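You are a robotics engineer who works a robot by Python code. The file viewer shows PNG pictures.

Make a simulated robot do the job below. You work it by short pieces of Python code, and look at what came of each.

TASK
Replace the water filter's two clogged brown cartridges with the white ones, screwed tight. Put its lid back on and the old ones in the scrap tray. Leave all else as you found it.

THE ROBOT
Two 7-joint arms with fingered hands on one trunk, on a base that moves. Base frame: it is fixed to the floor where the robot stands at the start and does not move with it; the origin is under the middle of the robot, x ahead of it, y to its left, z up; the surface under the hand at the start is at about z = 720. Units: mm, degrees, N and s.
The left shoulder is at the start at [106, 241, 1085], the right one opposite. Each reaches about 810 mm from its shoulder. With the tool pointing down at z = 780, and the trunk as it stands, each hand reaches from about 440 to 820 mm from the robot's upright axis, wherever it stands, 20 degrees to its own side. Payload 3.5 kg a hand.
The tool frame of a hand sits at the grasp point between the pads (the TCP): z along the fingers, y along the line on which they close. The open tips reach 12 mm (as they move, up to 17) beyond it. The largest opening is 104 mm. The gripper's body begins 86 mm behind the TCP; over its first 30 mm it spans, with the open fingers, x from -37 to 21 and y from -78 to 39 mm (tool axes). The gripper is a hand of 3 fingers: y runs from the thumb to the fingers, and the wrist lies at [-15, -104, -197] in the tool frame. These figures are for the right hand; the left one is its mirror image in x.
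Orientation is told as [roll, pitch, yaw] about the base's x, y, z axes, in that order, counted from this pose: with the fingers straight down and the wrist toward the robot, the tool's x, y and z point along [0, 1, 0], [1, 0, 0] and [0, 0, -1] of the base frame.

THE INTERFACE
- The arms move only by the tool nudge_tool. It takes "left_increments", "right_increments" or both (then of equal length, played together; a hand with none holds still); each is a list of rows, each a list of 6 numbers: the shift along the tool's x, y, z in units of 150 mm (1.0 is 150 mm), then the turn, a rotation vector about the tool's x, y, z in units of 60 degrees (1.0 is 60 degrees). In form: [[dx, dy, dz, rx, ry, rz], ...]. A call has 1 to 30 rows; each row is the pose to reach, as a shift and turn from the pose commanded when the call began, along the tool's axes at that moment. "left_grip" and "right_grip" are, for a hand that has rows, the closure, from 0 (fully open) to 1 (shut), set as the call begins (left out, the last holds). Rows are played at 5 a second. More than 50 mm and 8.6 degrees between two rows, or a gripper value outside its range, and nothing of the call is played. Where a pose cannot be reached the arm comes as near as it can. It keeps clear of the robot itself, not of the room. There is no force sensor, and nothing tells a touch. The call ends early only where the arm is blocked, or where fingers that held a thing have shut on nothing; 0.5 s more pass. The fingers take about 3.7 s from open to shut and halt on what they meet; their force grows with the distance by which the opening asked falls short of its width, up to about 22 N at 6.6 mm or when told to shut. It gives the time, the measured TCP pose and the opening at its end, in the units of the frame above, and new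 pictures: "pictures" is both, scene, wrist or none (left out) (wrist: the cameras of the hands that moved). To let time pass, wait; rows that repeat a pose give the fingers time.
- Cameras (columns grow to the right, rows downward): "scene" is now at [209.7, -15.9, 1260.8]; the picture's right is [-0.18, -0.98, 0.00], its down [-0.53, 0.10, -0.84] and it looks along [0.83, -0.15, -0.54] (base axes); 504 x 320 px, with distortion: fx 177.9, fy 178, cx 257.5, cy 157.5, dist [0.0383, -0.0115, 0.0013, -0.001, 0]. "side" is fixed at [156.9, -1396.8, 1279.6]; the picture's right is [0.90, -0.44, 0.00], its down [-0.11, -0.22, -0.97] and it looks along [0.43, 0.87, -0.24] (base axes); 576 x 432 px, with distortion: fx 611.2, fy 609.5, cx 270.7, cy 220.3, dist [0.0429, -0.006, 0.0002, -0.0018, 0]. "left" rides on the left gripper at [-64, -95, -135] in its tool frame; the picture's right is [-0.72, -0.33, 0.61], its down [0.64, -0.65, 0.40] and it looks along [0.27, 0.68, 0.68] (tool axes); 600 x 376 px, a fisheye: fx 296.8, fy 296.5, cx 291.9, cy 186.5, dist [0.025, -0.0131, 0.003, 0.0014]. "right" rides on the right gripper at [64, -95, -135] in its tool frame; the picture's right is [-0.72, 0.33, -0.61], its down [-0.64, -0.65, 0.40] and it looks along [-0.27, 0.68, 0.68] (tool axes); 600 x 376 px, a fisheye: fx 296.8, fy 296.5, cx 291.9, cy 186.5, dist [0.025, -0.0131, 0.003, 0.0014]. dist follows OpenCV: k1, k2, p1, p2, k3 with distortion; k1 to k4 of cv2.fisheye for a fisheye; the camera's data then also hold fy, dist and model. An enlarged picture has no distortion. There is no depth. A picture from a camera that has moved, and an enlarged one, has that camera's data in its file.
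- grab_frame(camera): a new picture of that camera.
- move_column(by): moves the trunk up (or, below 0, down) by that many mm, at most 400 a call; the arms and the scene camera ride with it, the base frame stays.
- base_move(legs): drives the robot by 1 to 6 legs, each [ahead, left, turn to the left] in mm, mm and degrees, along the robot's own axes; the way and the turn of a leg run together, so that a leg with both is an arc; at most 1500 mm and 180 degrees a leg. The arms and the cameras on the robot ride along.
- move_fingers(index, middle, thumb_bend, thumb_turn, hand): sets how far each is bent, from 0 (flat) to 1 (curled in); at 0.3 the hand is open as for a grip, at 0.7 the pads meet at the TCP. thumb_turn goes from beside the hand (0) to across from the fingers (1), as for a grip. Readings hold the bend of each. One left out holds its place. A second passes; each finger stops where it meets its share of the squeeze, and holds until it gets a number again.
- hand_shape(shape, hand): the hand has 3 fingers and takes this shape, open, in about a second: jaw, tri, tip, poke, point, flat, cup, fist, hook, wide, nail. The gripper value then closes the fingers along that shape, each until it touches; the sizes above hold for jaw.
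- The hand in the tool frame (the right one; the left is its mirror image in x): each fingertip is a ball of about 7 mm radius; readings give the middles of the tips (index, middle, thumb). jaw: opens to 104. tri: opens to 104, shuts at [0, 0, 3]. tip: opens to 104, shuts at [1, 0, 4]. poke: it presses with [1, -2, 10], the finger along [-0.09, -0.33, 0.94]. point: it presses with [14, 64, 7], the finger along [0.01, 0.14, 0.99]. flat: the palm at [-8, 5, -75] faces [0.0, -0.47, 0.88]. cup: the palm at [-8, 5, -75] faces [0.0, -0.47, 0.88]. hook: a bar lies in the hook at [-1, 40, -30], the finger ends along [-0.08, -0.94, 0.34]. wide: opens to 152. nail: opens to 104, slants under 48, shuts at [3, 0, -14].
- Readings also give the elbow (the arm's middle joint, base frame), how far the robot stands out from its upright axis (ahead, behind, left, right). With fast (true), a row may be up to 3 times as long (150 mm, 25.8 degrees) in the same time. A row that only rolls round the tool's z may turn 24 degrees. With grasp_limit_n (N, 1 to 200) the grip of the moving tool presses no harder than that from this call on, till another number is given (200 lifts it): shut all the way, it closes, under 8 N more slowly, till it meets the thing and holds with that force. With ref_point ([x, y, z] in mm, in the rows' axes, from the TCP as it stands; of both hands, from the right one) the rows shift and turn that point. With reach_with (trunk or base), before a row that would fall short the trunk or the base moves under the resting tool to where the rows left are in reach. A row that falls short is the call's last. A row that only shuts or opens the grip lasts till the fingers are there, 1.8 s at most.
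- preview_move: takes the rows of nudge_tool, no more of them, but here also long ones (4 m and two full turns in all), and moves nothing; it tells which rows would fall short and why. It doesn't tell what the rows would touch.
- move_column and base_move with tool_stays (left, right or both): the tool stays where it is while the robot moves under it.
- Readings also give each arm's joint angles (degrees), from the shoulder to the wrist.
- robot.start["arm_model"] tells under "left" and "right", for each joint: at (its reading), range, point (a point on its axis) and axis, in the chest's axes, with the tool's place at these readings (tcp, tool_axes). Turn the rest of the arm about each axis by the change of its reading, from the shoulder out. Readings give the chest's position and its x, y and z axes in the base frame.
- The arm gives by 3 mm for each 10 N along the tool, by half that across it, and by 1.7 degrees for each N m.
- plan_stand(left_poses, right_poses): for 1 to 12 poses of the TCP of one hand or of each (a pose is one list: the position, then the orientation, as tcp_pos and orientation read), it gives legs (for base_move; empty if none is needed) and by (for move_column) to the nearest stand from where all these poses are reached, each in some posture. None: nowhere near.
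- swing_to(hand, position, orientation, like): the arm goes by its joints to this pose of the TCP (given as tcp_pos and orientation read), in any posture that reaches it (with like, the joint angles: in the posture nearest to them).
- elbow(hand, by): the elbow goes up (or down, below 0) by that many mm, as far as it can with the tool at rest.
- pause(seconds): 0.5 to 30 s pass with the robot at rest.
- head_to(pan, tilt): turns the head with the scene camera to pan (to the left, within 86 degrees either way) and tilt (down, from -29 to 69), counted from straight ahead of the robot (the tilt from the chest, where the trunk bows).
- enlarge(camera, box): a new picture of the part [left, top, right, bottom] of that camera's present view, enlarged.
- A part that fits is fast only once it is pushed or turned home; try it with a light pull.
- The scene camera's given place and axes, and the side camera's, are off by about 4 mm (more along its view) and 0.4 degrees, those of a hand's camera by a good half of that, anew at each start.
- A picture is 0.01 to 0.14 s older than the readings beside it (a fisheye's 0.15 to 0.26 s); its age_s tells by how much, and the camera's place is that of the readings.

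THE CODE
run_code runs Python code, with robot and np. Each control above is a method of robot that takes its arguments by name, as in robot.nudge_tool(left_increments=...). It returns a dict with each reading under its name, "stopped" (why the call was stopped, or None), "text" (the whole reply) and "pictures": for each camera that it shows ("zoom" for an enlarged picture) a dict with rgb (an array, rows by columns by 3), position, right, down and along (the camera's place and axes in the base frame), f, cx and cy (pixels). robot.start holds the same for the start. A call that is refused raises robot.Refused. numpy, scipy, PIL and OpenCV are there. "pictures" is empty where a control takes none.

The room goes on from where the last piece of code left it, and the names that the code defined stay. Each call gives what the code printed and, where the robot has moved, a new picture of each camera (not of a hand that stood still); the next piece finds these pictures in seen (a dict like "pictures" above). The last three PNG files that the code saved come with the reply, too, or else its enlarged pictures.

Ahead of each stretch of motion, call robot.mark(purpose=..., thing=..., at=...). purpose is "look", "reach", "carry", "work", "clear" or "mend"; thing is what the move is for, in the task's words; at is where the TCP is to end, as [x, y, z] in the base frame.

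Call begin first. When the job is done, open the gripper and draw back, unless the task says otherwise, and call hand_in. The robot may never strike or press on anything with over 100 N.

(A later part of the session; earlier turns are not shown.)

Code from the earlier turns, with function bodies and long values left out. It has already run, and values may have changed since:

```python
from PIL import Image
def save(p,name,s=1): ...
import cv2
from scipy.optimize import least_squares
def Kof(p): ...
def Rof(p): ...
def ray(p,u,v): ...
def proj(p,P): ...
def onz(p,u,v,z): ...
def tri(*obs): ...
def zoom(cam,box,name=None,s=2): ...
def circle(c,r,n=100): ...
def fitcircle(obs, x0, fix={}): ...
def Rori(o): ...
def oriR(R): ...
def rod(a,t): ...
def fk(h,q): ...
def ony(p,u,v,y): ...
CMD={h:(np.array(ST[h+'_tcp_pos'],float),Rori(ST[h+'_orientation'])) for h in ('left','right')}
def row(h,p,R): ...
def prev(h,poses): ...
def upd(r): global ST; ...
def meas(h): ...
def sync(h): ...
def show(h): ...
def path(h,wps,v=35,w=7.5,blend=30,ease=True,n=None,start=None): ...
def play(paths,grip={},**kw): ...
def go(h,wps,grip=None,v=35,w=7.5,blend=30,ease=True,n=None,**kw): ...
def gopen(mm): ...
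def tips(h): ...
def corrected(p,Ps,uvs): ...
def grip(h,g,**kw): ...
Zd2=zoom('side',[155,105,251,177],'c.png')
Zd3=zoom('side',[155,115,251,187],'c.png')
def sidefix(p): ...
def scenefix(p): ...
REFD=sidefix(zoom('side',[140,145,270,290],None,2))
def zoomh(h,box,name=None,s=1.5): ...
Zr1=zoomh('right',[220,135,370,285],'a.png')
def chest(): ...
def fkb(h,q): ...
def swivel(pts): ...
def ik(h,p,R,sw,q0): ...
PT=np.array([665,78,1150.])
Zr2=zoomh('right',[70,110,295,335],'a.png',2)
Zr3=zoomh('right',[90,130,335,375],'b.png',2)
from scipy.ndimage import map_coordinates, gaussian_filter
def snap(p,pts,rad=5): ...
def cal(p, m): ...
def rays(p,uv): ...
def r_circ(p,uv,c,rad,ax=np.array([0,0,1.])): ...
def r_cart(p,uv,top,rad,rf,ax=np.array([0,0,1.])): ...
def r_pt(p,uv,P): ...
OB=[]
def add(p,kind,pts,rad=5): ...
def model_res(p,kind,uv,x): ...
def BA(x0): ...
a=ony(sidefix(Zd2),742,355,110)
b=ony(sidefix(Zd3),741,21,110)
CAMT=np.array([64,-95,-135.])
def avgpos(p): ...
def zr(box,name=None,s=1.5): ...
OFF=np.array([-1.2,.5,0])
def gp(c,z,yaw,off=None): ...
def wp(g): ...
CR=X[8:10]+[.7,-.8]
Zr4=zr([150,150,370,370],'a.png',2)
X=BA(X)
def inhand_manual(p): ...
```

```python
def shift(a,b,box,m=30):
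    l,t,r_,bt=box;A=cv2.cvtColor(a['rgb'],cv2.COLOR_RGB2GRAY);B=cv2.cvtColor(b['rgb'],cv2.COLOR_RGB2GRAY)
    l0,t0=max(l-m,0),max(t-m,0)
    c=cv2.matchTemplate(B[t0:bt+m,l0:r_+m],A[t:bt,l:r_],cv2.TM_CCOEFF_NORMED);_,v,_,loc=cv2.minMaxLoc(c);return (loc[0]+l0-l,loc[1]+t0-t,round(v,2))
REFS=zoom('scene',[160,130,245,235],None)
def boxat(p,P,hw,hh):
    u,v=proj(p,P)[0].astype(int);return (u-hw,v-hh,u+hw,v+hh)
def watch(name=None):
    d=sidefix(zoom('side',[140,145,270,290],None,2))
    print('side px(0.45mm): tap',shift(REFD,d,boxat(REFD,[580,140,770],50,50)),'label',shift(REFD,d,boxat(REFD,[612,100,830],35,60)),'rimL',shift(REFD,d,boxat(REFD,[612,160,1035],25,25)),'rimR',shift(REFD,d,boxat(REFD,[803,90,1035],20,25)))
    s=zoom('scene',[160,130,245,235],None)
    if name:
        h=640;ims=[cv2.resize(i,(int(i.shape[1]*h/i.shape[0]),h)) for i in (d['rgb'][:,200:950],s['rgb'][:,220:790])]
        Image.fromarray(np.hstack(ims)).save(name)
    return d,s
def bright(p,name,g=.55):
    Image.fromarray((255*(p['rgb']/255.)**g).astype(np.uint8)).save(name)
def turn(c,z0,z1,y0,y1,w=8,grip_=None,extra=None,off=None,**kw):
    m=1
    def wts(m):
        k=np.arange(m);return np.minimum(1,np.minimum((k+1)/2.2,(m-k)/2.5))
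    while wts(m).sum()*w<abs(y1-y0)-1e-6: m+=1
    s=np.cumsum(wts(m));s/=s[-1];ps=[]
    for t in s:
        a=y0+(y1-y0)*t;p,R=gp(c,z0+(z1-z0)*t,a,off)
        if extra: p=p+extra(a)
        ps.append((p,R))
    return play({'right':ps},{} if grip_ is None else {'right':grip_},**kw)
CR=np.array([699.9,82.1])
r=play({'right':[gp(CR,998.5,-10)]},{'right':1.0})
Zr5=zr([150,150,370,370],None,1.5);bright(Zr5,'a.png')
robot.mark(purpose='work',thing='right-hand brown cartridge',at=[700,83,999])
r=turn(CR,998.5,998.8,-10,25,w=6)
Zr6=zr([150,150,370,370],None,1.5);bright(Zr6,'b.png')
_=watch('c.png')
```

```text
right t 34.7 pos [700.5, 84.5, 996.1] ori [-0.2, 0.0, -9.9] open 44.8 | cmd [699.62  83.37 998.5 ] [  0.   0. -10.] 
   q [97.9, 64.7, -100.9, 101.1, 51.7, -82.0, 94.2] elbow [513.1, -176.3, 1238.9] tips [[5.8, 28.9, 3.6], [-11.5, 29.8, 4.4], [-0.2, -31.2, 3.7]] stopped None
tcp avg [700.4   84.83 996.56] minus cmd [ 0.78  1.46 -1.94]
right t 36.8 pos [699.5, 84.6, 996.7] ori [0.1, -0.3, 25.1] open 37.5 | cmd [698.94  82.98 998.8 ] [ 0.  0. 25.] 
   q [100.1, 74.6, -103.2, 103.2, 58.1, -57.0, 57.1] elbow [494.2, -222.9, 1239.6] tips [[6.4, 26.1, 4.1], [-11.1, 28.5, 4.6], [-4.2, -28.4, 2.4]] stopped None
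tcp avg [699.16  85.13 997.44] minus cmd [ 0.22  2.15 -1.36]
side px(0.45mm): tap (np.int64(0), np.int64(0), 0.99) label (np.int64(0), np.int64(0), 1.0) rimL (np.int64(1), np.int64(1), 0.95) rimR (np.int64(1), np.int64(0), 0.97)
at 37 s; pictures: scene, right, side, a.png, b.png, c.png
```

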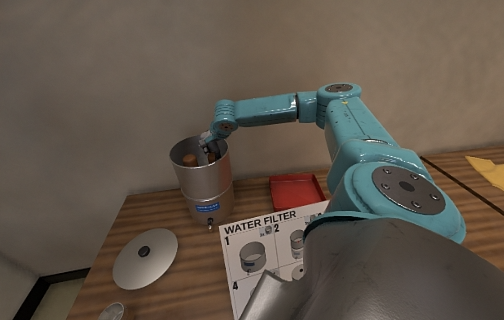

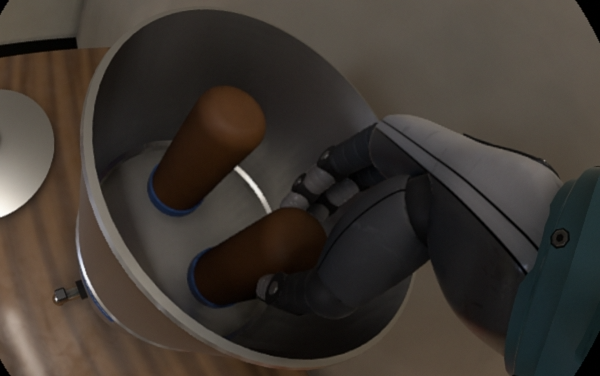

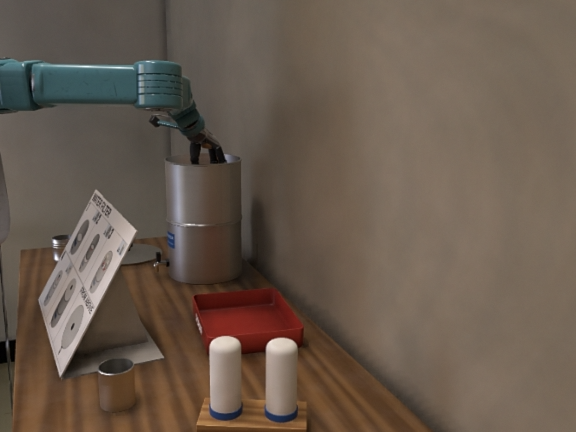

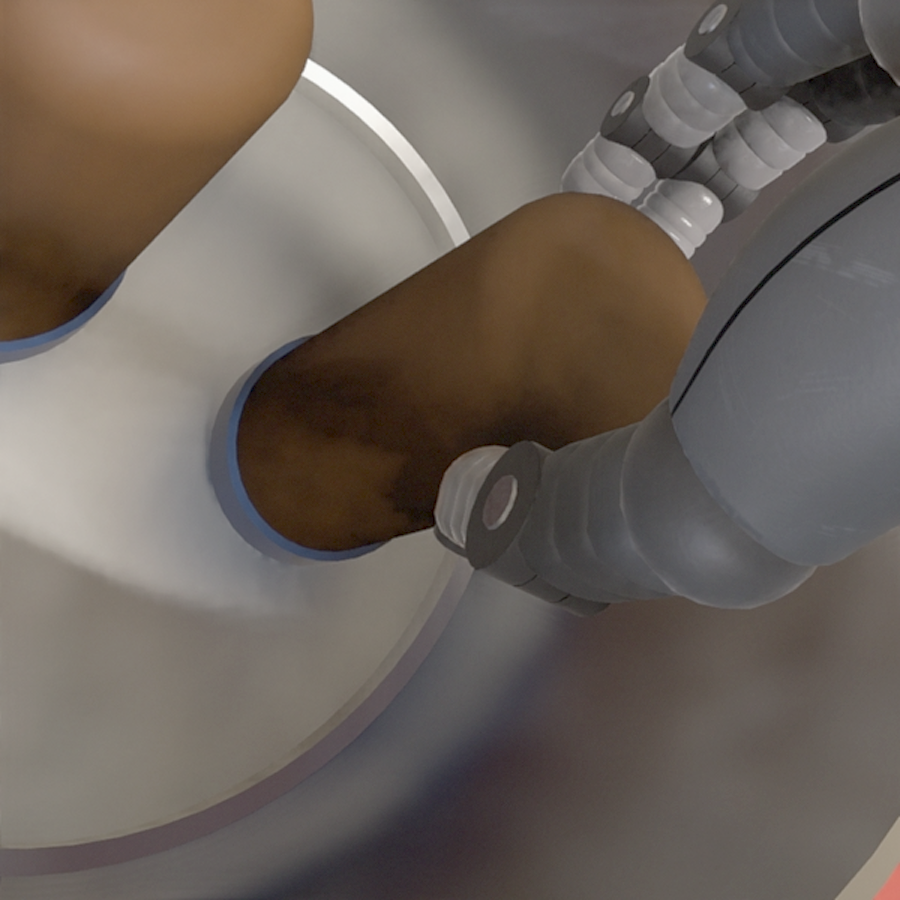

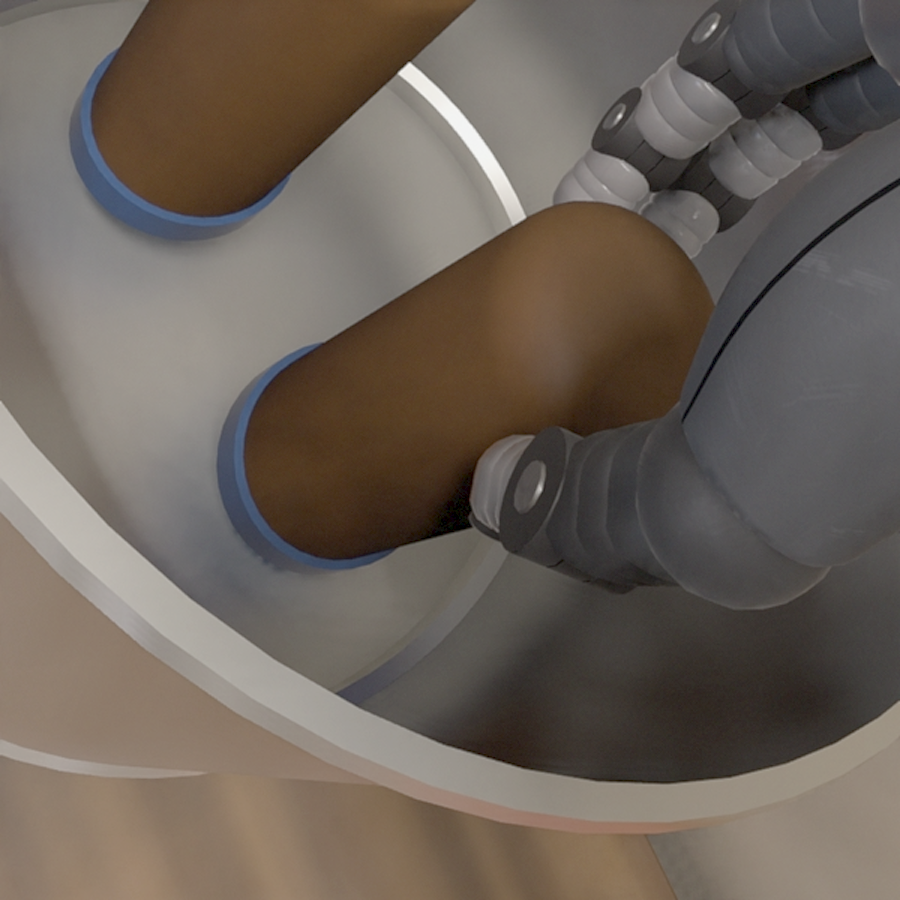

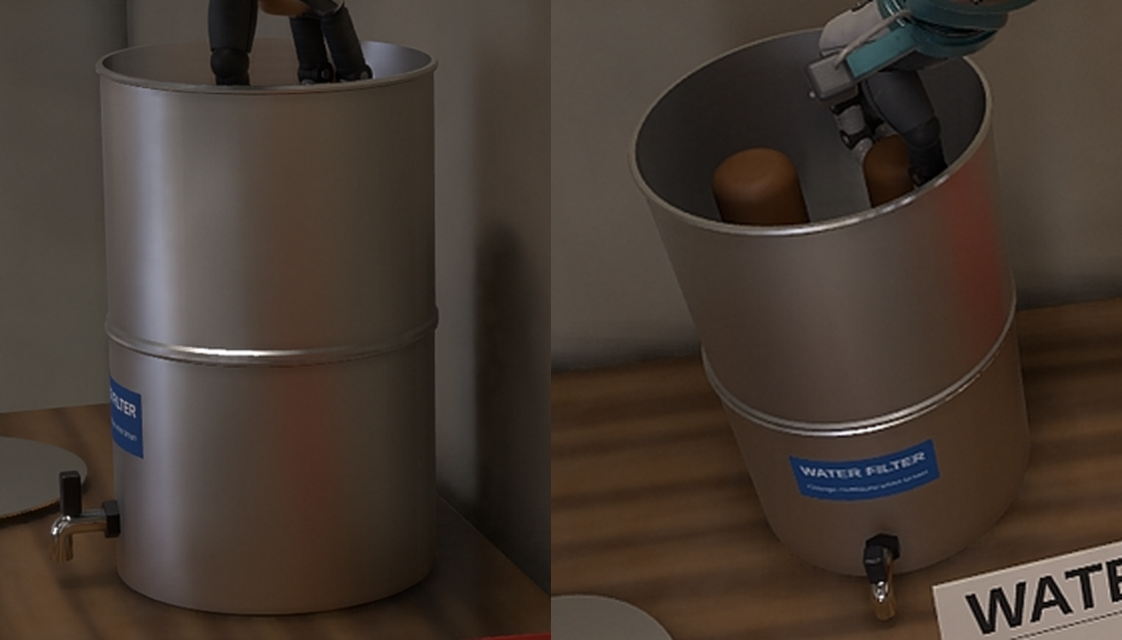

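```python
MNT=X[:6].copy();RAD,RF,HB,HC,RC=24.5,11.5,111.4,123.0,26.5
def axis_of(t): 
    a=np.array([t[0],t[1],1.]);return a/np.linalg.norm(a)
def basis(ax):
    u=np.cross([0,1,0],ax);u/=np.linalg.norm(u);return u,np.cross(ax,u)
def cart_contours(q,top,ax):
    u,v=basis(ax);t=np.linspace(0,2*np.pi,180,endpoint=False);D=np.outer(np.cos(t),u)+np.outer(np.sin(t),v)
    rings=[top-ax*RF*(1-np.sin(a))+D*(RAD-RF+RF*np.cos(a)) for a in np.linspace(0,np.pi/2,12)]+[top-ax*HB+D*RAD]
    P=np.vstack(rings);uv=proj(q,P);idx=cv2.convexHull(uv.astype(np.float32),returnPoints=False)[:,0]
    out=[];nb=12*180
    for a,b in zip(idx,np.roll(idx,-1)):
        if a>=nb and b>=nb: continue
        d=uv[b]-uv[a];L=np.linalg.norm(d);n=np.array([-d[1],d[0]])/max(L,1e-9)
        if L>60: out+=[('s',uv[a]+d*s,n) for s in np.linspace(.06,.94,14)]
        elif not out or np.linalg.norm(out[-1][1]-uv[a])>18: out.append(('s',uv[a],n))
    for kind,h,rr in (('b',HB,RAD),('c',HC,RC)):
        P=top-ax*h+D*rr;w=q['position']-P;w-=np.outer(w@ax,ax);w/=np.linalg.norm(w,axis=1)[:,None];uv=proj(q,P)
        for i in range(0,180,4):
            if w[i]@D[i]>.25:
                d=uv[(i+1)%180]-uv[i-1];out.append((kind,uv[i],np.array([-d[1],d[0]])/np.linalg.norm(d)))
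    return out
def handmask(p,uv):
    # True where the thumb or palm hides the view (right hand camera)
    if 'tcp' not in p: return np.zeros(len(uv),bool)
    o,w=rays(p,uv);t,R=p['tcp'];o=R.T@(o-t);w=w@R;th=p['tips'][2]
    pts=[(th,10.5),(th+[0,-4,-12],11),(th+[0,-8,-24],14),(th*[.6,.5,0]+[0,-27,-38],13),(th*[.4,.35,0]+[0,-32,-55],15),(th*[.3,.25,0]+[2,-29,-66],19),(np.array([2,-32,-80]),23),(np.array([0,-30,-100]),26)]
    m=np.zeros(len(uv),bool)
    for c,r_ in pts: m|=np.linalg.norm(np.cross(c-o,w),axis=1)<r_
    return m
def snapn(im,uv,n,rad):
    s=np.arange(-rad,rad+.01,.5);t=np.c_[n[:,1],-n[:,0]];g=0
    for k in (-3,0,3):
        xy=uv[:,None]+k*t[:,None]+s[None,:,None]*n[:,None]
        g=g+np.gradient(np.stack([map_coordinates(im[...,ch],[xy[...,1],xy[...,0]],order=1,mode='nearest') for ch in range(3)],-1),axis=1)
    g=gaussian_filter(np.linalg.norm(g,axis=-1),(0,1))*np.exp(-.5*(s/rad/.9)**2);return uv+n*s[g.argmax(1)][:,None]
def fitcart(p,top,tilt=(0,0),name=None,rads=(22,12,6,4),kinds='sbc',free=True,mask=True):
    q=cal(p,MNT) if 'tcp' in p else p;im=gaussian_filter(np.sqrt(p['rgb'].astype(float)+4),(1.2,1.2,0));y=np.r_[top,tilt].astype(float);H,W=im.shape[:2]
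    for rad in rads:
        C=[c for c in cart_contours(q,y[:3],axis_of(y[3:])) if c[0] in kinds];k=np.array([c[0] for c in C]);uv=np.array([c[1] for c in C]);n=np.array([c[2] for c in C])
        ok=(uv[:,0]>8)&(uv[:,0]<W-8)&(uv[:,1]>8)&(uv[:,1]<H-8)
        if mask: ok&=~handmask(q,uv)
        k=k[ok];uv=snapn(im,uv[ok],n[ok],rad)
        def res(y):
            ax=axis_of(y[3:]);o=[r_cart(q,uv[k=='s'],y[:3],RAD,RF,ax),(y[3:]-tilt)*(3 if free else 3000),(y[:3]-top)*.02]
            if (k=='b').any(): o.append(r_circ(q,uv[k=='b'],y[:3]-ax*HB,RAD,ax))
            if (k=='c').any(): o.append(r_circ(q,uv[k=='c'],y[:3]-ax*HC,RC,ax))
            return np.concatenate(o)
        s=least_squares(res,y,loss='cauchy',f_scale=rad*.05,x_scale=[1,1,1,.01,.01]);y=s.x
    ax=axis_of(y[3:]);print(' top',y[:3],'base',y[:3]-ax*HC,'tilt deg',np.degrees(y[3:]),'med',np.median(np.abs(s.fun)).round(2),'inl',(np.abs(s.fun)<.4).mean().round(2),end=' ')
    if 'tcp' in p: t,R=p['tcp'];print('| tool top',R.T@(y[:3]-t),'base',R.T@(y[:3]-ax*HC-t),end='')
    print()
    if name:
        I=np.ascontiguousarray((255*(p['rgb']/255.)**.6).astype(np.uint8))
        for c in cart_contours(q,y[:3],ax): cv2.circle(I,tuple(int(round(a)) for a in c[1]),2,(0,255,0),-1)
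        for a in uv: cv2.circle(I,tuple(int(round(b)) for b in a),1,(255,0,0),-1)
        Image.fromarray(I).save(name)
    p['cart']=(y[:3],ax);return y[:3],ax
def unwrap(p,cart=None):
    top,ax=cart or p['cart'];q=cal(p,MNT);u,v=basis(ax);th=np.radians(np.arange(0,360,.5));hs=np.arange(13,109,.4)
    D=np.outer(np.cos(th),u)+np.outer(np.sin(th),v);P=top-hs[:,None,None]*ax+D[None]*RAD;uv=proj(q,P.reshape(-1,3))
    w=q['position']-P;w-=(w@ax)[...,None]*ax;w/=np.linalg.norm(w,axis=-1,keepdims=True)
    ok=((w*D[None]).sum(-1)>.3)&~handmask(q,uv).reshape(P.shape[:2])
    g=np.log(gaussian_filter(p['rgb'][...,:2].astype(float).mean(-1),1)+3)
    U=map_coordinates(g,[uv[:,1],uv[:,0]],order=1,mode='nearest').reshape(P.shape[:2])
    f=lambda s:gaussian_filter(U*ok,s,mode=('nearest','wrap'))/np.maximum(gaussian_filter(ok*1.,s,mode=('nearest','wrap')),1e-3)
    V=(f((1.5,2.5))-f((5,9)))*ok;sc=np.median(np.abs(V[ok]))*2.5
    return np.tanh(V/sc),ok
def spin(p1,p2,name=None):
    (A,a),(B,b)=unwrap(p1),unwrap(p2);cs_=[]
    for k in range(720):
        m=np.roll(a,k,1)&b
        if m.sum()<5000: cs_.append(0);continue
        x=np.roll(A,k,1)[m];y=B[m];cs_.append((x@y)/np.sqrt((x@x)*(y@y)))
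    cs_=np.array(cs_);pk=[k for k in np.argsort(-cs_) if cs_[k]>=cs_[k-1] and cs_[k]>=cs_[(k+1)%720]][:3]
    print(' cartridge turned (deg, corr):',[((k/2+180)%360-180,round(cs_[k],2)) for k in map(int,pk)],'hand turned',round(oriR(p2['tcp'][1])[2]-oriR(p1['tcp'][1])[2],1))
    if name: Image.fromarray((np.vstack([A,B])*120+128).astype(np.uint8)).save(name)
for p in (Zr4,Zr5): fitcart(p,X[8:11])
fitcart(Zr6,X[8:11],name='a.png')
spin(Zr4,Zr5);spin(Zr5,Zr6,'b.png')
Zr2['cart']=(X[8:11],np.array([0,0,1.]));spin(Zr2,Zr6);spin(Zr2,Zr4)
```

```text
top [ 699.95   83.27 1012.66] base [700.28  83.04 889.66] tilt deg [-0.15  0.11] med 0.02 inl 1.0 | tool top [ -1.83  -1.72 -15.44] base [ -1.57  -1.36 107.56]
 top [ 699.76   83.08 1012.03] base [700.11  82.89 889.03] tilt deg [-0.16  0.09] med 0.01 inl 0.98 | tool top [ -1.88  -0.34 -15.46] base [ -1.59   0.05 107.54]
 top [ 700.55   81.12 1012.43] base [700.35  81.03 889.44] tilt deg [0.09 0.04] med 0.02 inl 1.0 | tool top [ -4.19  -0.36 -15.  ] base [ -4.41  -1.22 108.  ]
 cartridge turned (deg, corr): [(1.5, np.float64(0.61)), (-98.0, np.float64(0.39)), (98.0, np.float64(0.14))] hand turned 0.0
 cartridge turned (deg, corr): [(56.5, np.float64(0.2)), (116.0, np.float64(0.13)), (124.0, np.float64(0.12))] hand turned 35.0
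 cartridge turned (deg, corr): [(-99.5, np.float64(0.24)), (117.0, np.float64(0.14)), (-30.0, np.float64(0.11))] hand turned 25.1
 cartridge turned (deg, corr): [(0.5, np.float64(0.21)), (81.0, np.float64(0.14)), (-100.0, np.float64(0.09))] hand turned -9.9
at 37 s; pictures: a.png, b.png
```

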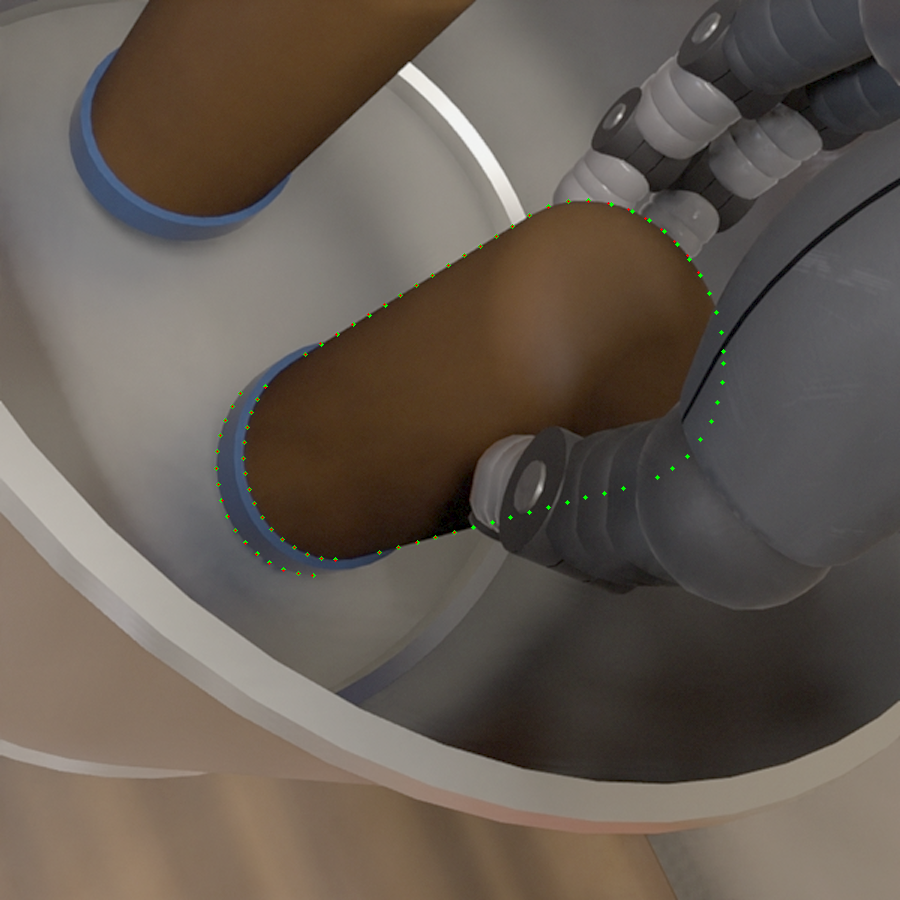

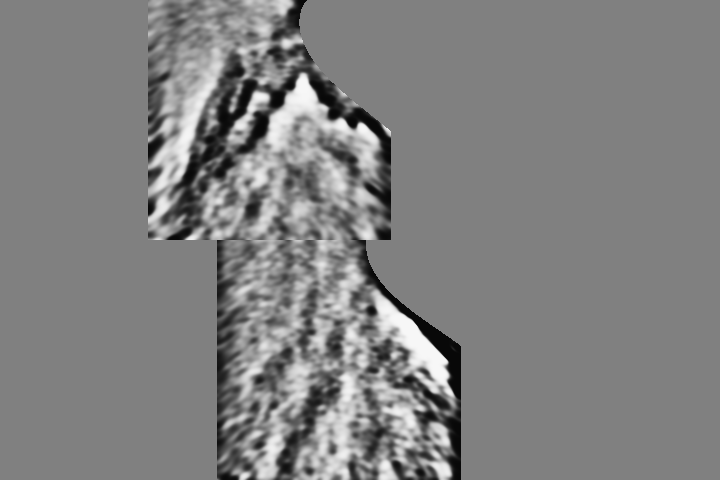

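```python
def watch(name=None):
    d=sidefix(zoom('side',[140,145,270,290],None,2));f=lambda t:(int(t[0]),int(t[1]),t[2])
    print('side px(0.33mm): tap',f(shift(REFD,d,boxat(REFD,[580,140,770],50,50))),'label',f(shift(REFD,d,boxat(REFD,[612,100,830],35,60))),'rimL',f(shift(REFD,d,boxat(REFD,[612,160,1035],25,25))),'rimR',f(shift(REFD,d,boxat(REFD,[803,90,1035],20,25))))
    s=zoom('scene',[160,130,245,235],None);S=scenefix(REFS)
    print('scene px(0.65mm): label',f(shift(REFS,s,boxat(S,[605,138,835],70,25))),'Lcart',f(shift(REFS,s,boxat(S,[711,170,1005],50,25))),'rimL',f(shift(REFS,s,boxat(S,[690,225,1042],25,50))),'rimF',f(shift(REFS,s,boxat(S,[606,127,1042],60,15))))
    if name:
        h=640;ims=[cv2.resize(i,(int(i.shape[1]*h/i.shape[0]),h)) for i in (d['rgb'][:,200:950],s['rgb'][:,220:790])]
        Image.fromarray(np.hstack(ims)).save(name)
    return d,s
_=watch()
def edgeprofile(p,cart=None,h=None,rad=None):
    top,ax=cart or p['cart'];h=h or HB;rad=rad or RAD;q=cal(p,MNT);u,v=basis(ax);th=np.radians(np.arange(0,360,.5));D=np.outer(np.cos(th),u)+np.outer(np.sin(th),v)
    c=top-ax*h;w=q['position']-(c+D*rad);w-=np.outer(w@ax,ax);w/=np.linalg.norm(w,axis=1)[:,None]
    ok=(w*D).sum(1)>.1;a0=np.arctan2((q['position']-c)@v,(q['position']-c)@u);th=(th[ok]-a0+np.pi)%(2*np.pi)-np.pi+a0;D=D[ok];o=np.argsort(th);th=th[o];D=D[o]
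    s=np.arange(-.9,.901,.02);P=c+D[:,None]*(rad+s)[None,:,None];uv=proj(q,P.reshape(-1,3)).reshape(len(th),len(s),2)
    im=p['rgb'].astype(float);V=np.stack([map_coordinates(im[...,ch],[uv[...,1],uv[...,0]],order=1,mode='nearest') for ch in range(3)],-1)
    a=gaussian_filter(V[:,:15].mean(1),(6,0));b=gaussian_filter(V[:,-15:].mean(1),(6,0));d=a-b
    f=((V-b[:,None])*d[:,None]).sum(-1)/(d*d).sum(1)[:,None];e=np.clip(f,0,1).sum(1)*.02-.9
    return th,e-gaussian_filter(e,14,mode='nearest')
Zr7=zr([165,228,257,320],'a.png',2);fitcart(Zr7,Zr6['cart'][0],free=False,rads=(12,6),kinds='sb')
th,e=edgeprofile(Zr7)
print([(n,round(abs((e*np.exp(1j*n*th)).mean())*2,3)) for n in range(16,73,4)])
```

```text
side px(0.33mm): tap (0, 0, 0.99) label (0, 0, 1.0) rimL (1, 1, 0.96) rimR (1, 0, 0.97)
scene px(0.65mm): label (0, -1, 0.9) Lcart (3, 0, 0.96) rimL (3, -2, 0.99) rimF (3, -2, 0.98)
tcp avg [699.16  85.13 997.44] minus cmd [ 0.22  2.15 -1.36]
 top [ 700.05   81.05 1013.12] base [700.05  81.05 890.12] tilt deg [0. 0.] med 0.01 inl 1.0 | tool top [ -4.05  -0.84 -15.69] base [ -4.26  -1.49 107.31]
[(16, np.float64(0.004)), (20, np.float64(0.001)), (24, np.float64(0.007)), (28, np.float64(0.006)), (32, np.float64(0.008)), (36, np.float64(0.038)), (40, np.float64(0.009)), (44, np.float64(0.001)), (48, np.float64(0.004)), (52, np.float64(0.002)), (56, np.float64(0.002)), (60, np.float64(0.002)), (64, np.float64(0.003)), (68, np.float64(0.003)), (72, np.float64(0.01))]
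at 37 s; pictures: a.png
```

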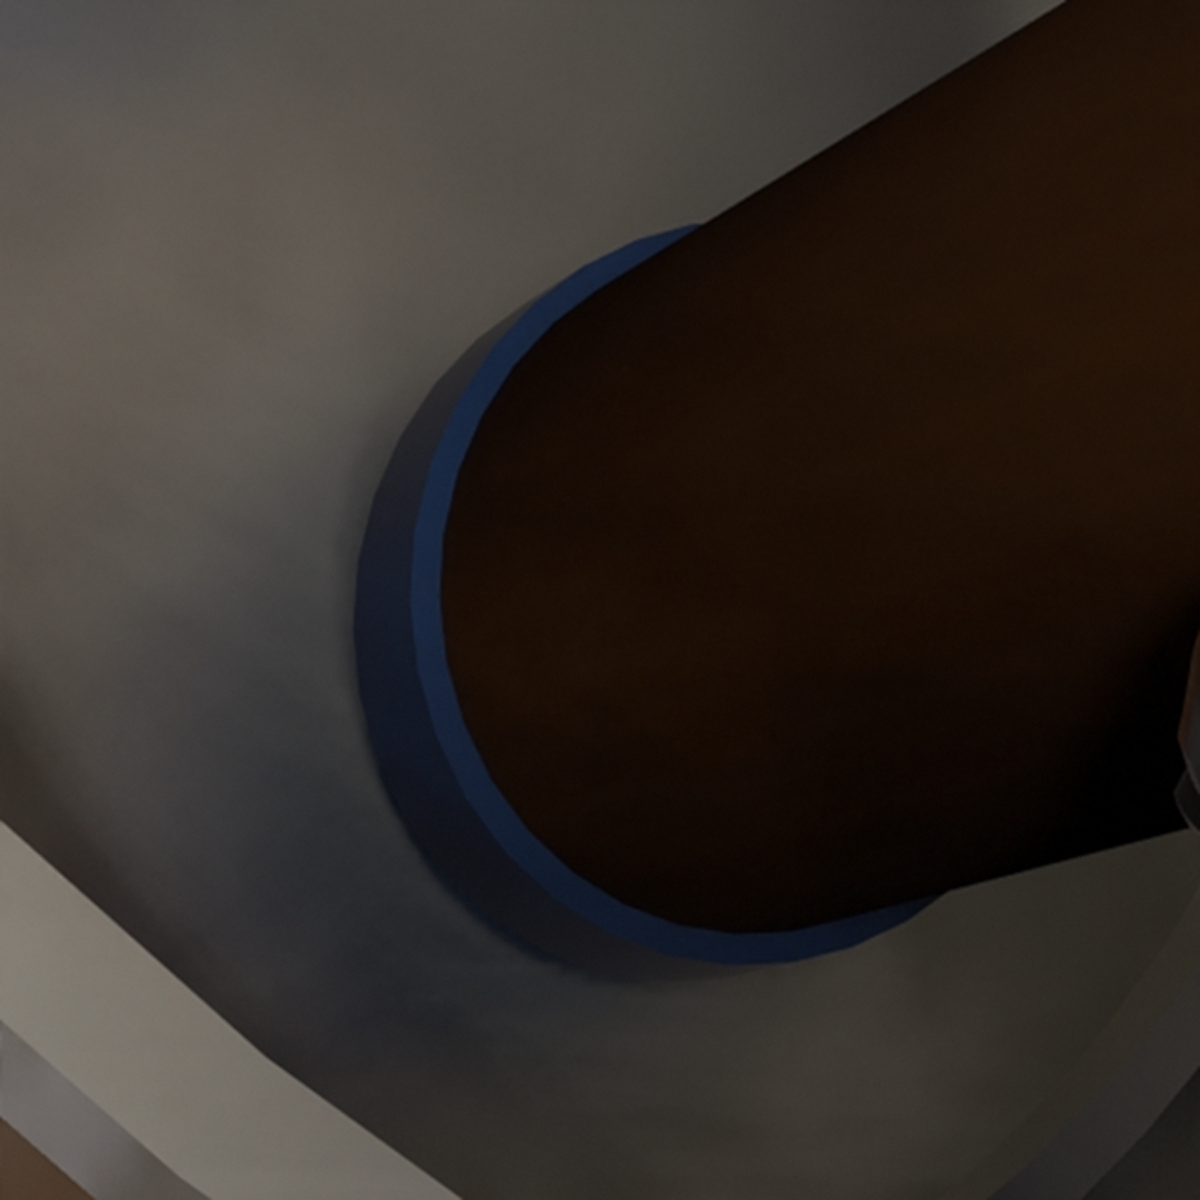

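```python
def phase(p):
    th,e=edgeprofile(p);z=(e*np.exp(36j*th)).mean();ph=np.degrees(np.angle(z))/36%10;yaw=oriR(p['tcp'][1])[2]
    print(' facet phase world %.1f  in hand %.1f  amp %.3f  yaw %.1f'%(ph,(ph-yaw)%10,2*abs(z),yaw));return ph
for p in (Zr4,Zr5,Zr6,Zr7): phase(p)
LAST={'tool':np.array([-3,-.3,-15.2]),'tilt':np.zeros(2)}
def held(name=None,top=None,rads=(22,12,6,4)):
    p=zr([160,180,340,360],None,2);t,R=p['tcp']
    tp,ax=fitcart(p,t+R@LAST['tool'] if top is None else np.array(top,float),name=name,rads=rads);LAST['tool']=R.T@(tp-t);phase(p);return p
r=turn(CR,998.8,999.3,25,68)
H1=held();_=watch()
r=turn(CR,999.3,999.8,68,120)
H2=held('a.png');_=watch('c.png')
```

```text
facet phase world 2.9  in hand 2.8  amp 0.028  yaw -9.9
 facet phase world 2.8  in hand 2.7  amp 0.033  yaw -9.9
 facet phase world 1.3  in hand 6.2  amp 0.031  yaw 25.1
 facet phase world 1.3  in hand 6.2  amp 0.038  yaw 25.1
right t 38.5 pos [700.4, 81.2, 997.6] ori [0.3, -0.1, 67.9] open 37.6 | cmd [698.6   82.09 999.3 ] [ 0.  0. 68.] 
   q [96.1, 75.6, -98.2, 87.9, 101.7, -46.3, -18.5] elbow [486.8, -230.1, 1234.4] tips [[6.4, 26.1, 4.1], [-10.7, 27.5, 4.1], [0.4, -29.1, 3.2]] stopped None
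tcp avg [699.29  82.31 997.87] minus cmd [ 0.69  0.23 -1.43]
 top [ 703.88   81.86 1010.31] base [703.36  81.78 887.31] tilt deg [0.24 0.04] med 0.09 inl 0.97 | tool top [ -4.36   1.32 -12.46] base [ -4.55   0.84 110.53]
 facet phase world 9.3  in hand 1.4  amp 0.141  yaw 67.9
side px(0.33mm): tap (0, 0, 1.0) label (0, 0, 1.0) rimL (2, 0, 0.96) rimR (2, 0, 0.98)
scene px(0.65mm): label (0, 0, 0.93) Lcart (2, 0, 0.9) rimL (2, -2, 0.99) rimF (2, -2, 0.98)
right t 40.5 pos [700.3, 80.9, 998.0] ori [0.1, -0.3, 120.0] open 37.6 | cmd [699.11  81.07 999.8 ] [  0.   0. 120.] 
   q [89.9, 57.2, -89.2, 49.9, 127.7, -82.9, -89.2] elbow [518.5, -138.0, 1221.1] tips [[6.4, 26.1, 4.1], [-10.7, 27.5, 4.1], [0.7, -29.0, 2.7]] stopped None
tcp avg [699.23  81.43 998.24] minus cmd [ 0.12  0.37 -1.56]
 top [ 702.     79.85 1013.96] base [702.19  84.98 891.06] tilt deg [-0.09 -2.39] med 0.08 inl 0.96 | tool top [ -1.58  -2.67 -15.73] base [ -4.52   1.03 107.18]
 facet phase world 2.1  in hand 2.1  amp 0.099  yaw 120.0
side px(0.33mm): tap (0, 0, 1.0) label (0, 0, 1.0) rimL (0, 0, 0.97) rimR (0, -1, 0.96)
scene px(0.65mm): label (-1, 1, 0.9) Lcart (-3, 3, 0.94) rimL (-2, 1, 0.98) rimF (-5, 2, 0.96)
at 40 s; pictures: scene, right, side, a.png, c.png
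```

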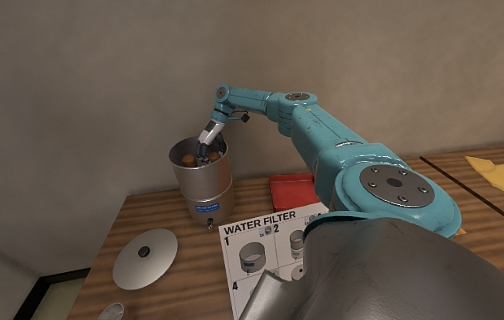

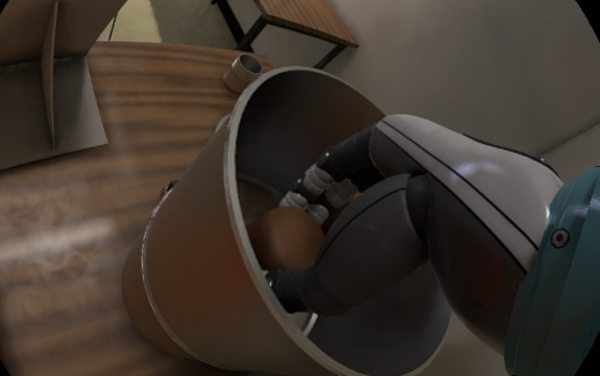

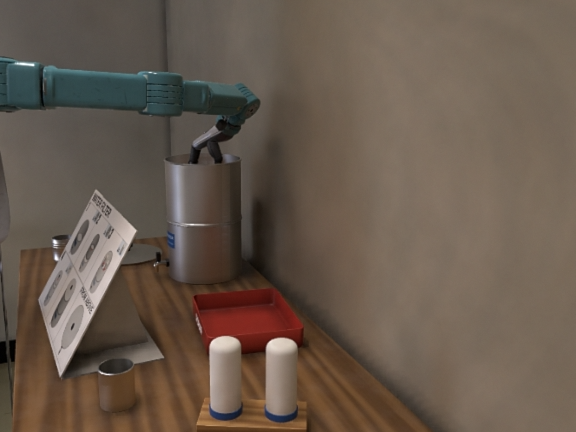

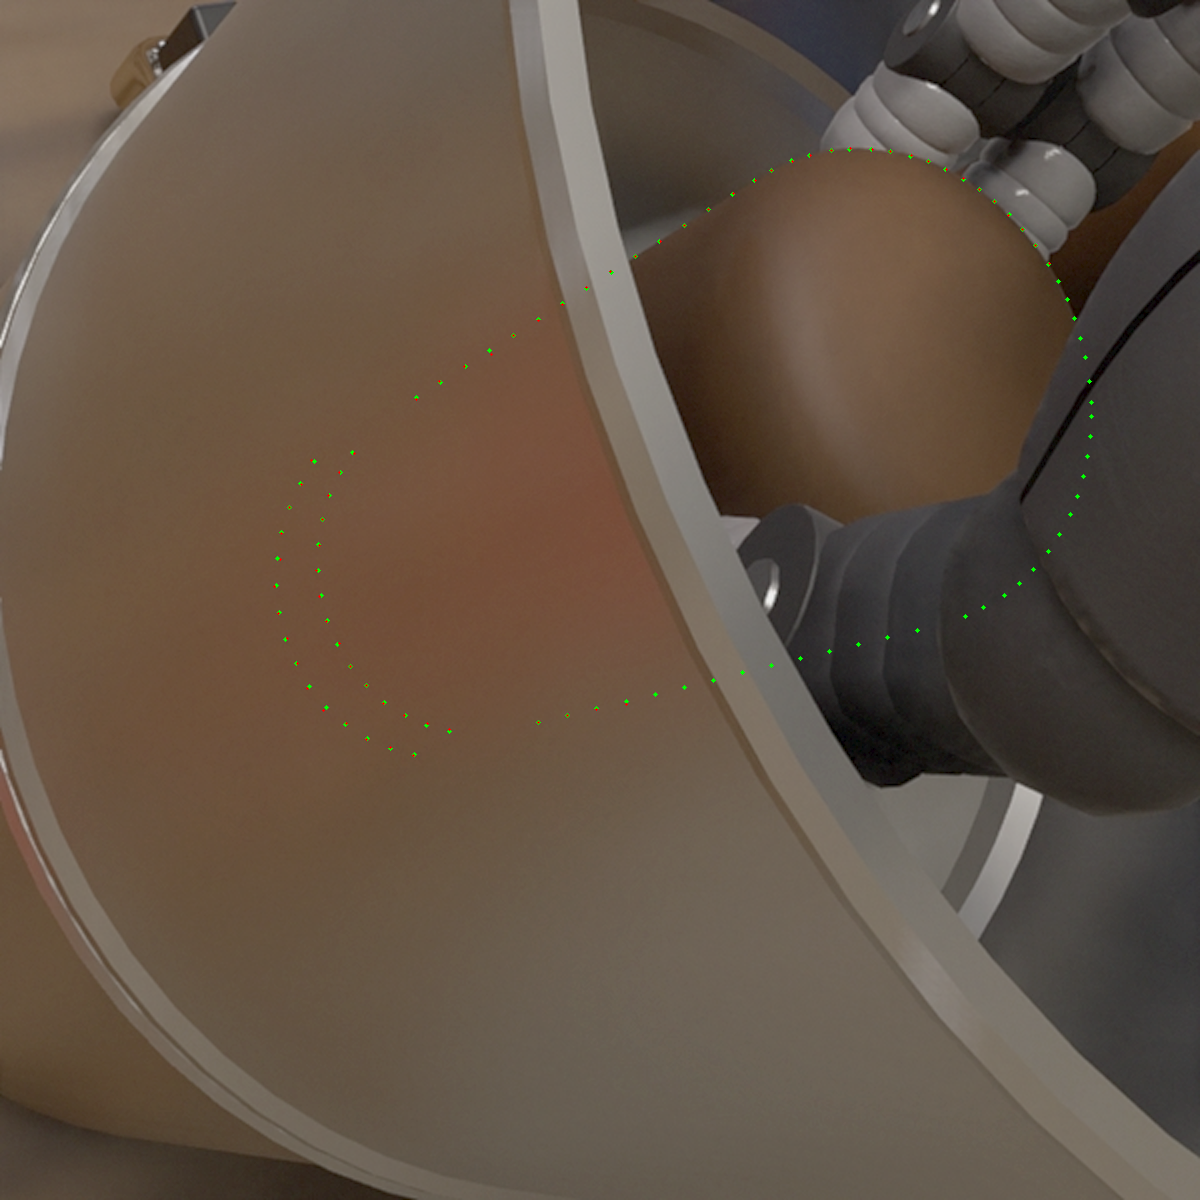

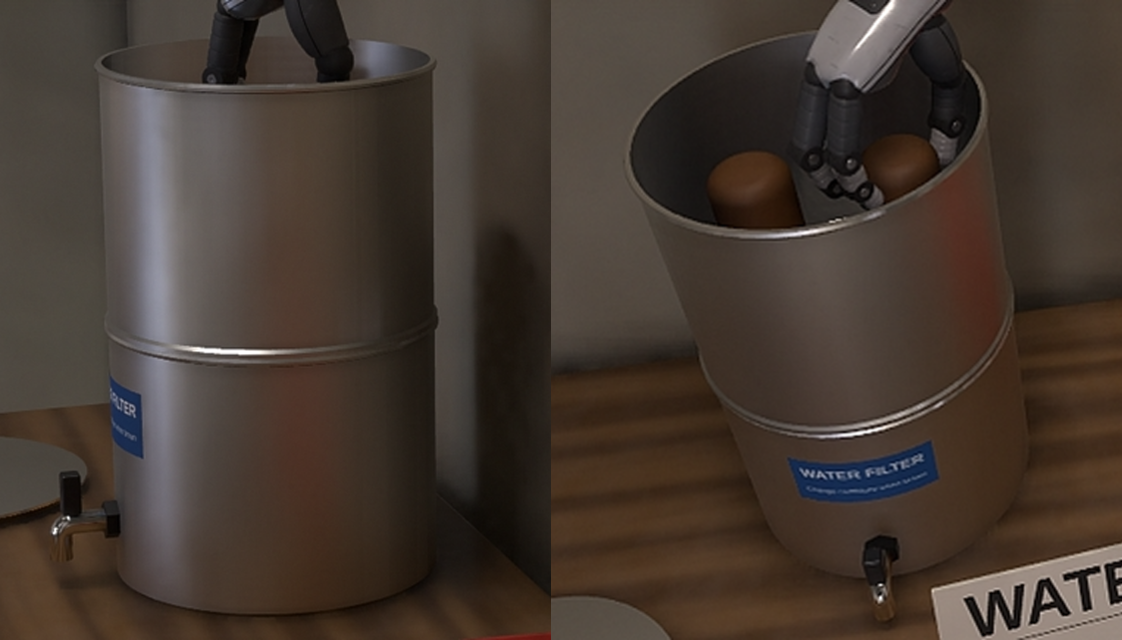

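```python
def bump(a): return np.array([.15,1.6,0])*np.exp(-((a-83)/40)**2)
r=grip('right',gopen(56))
OFF=np.array([-2.2,.2,0])
CR=np.array([700.2,82.2])
try: r=turn(CR,999.8,999.5,120,-10,w=13,extra=bump);WB=13
except robot.Refused as ex:
    print(ex);r=turn(CR,999.8,999.5,120,-10,w=8.4,extra=bump);WB=8.4
H3=held('a.png',top=[700.3,83,1012.5]);_=watch()
HL3=zr([80,90,260,270],None,2);fitcart(HL3,[711.2,170.8,1011.7],name='b.png');phase(HL3)
```

```text
right t 41.9 pos [699.5, 83.0, 1001.3] ori [0.2, -0.2, 120.0] open 55.7 | cmd [699.11  81.07 999.8 ] [  0.   0. 120.] 
   q [90.2, 57.1, -89.2, 50.0, 127.6, -83.1, -88.8] elbow [519.8, -137.2, 1221.5] tips [[6.4, 34.3, 4.0], [-10.8, 35.1, 4.4], [-0.3, -37.0, 3.4]] stopped None
right t 44.8 pos [699.4, 85.0, 999.7] ori [-0.1, 0.0, -10.1] open 55.8 | cmd [700.39  84.41 999.5 ] [  0.   0. -10.] 
   q [98.8, 64.3, -102.6, 100.9, 52.1, -81.5, 94.9] elbow [511.2, -175.9, 1244.0] tips [[6.6, 35.6, 4.9], [-10.8, 35.1, 4.4], [-0.3, -34.8, 3.0]] stopped None
tcp avg [699.23  85.7  999.16] minus cmd [-1.15  1.29 -0.34]
 top [ 700.44   84.25 1013.6 ] base [700.85  83.06 890.6 ] tilt deg [-0.19  0.55] med 0.01 inl 0.99 | tool top [ -1.24   1.45 -14.44] base [ -2.13   2.06 108.56]
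 facet phase world 0.2  in hand 0.3  amp 0.035  yaw -10.1
side px(0.33mm): tap (0, 0, 0.99) label (0, 0, 1.0) rimL (0, 0, 0.97) rimR (-1, 0, 0.98)
scene px(0.65mm): label (-1, 3, 0.9) Lcart (-2, 6, 0.99) rimL (-1, 5, 0.99) rimF (-4, 5, 0.89)
tcp avg [699.23  85.7  999.16] minus cmd [-1.15  1.29 -0.34]
 top [ 709.59  171.84 1011.34] base [709.6  170.84 888.34] tilt deg [-0.    0.47] med 0.02 inl 1.0 | tool top [ 86.6   -4.9  -12.33] base [ 85.83  -4.73 110.66]
 facet phase world 4.2  in hand 4.3  amp 0.031  yaw -10.1
at 45 s; pictures: scene, right, side, a.png, b.png
```

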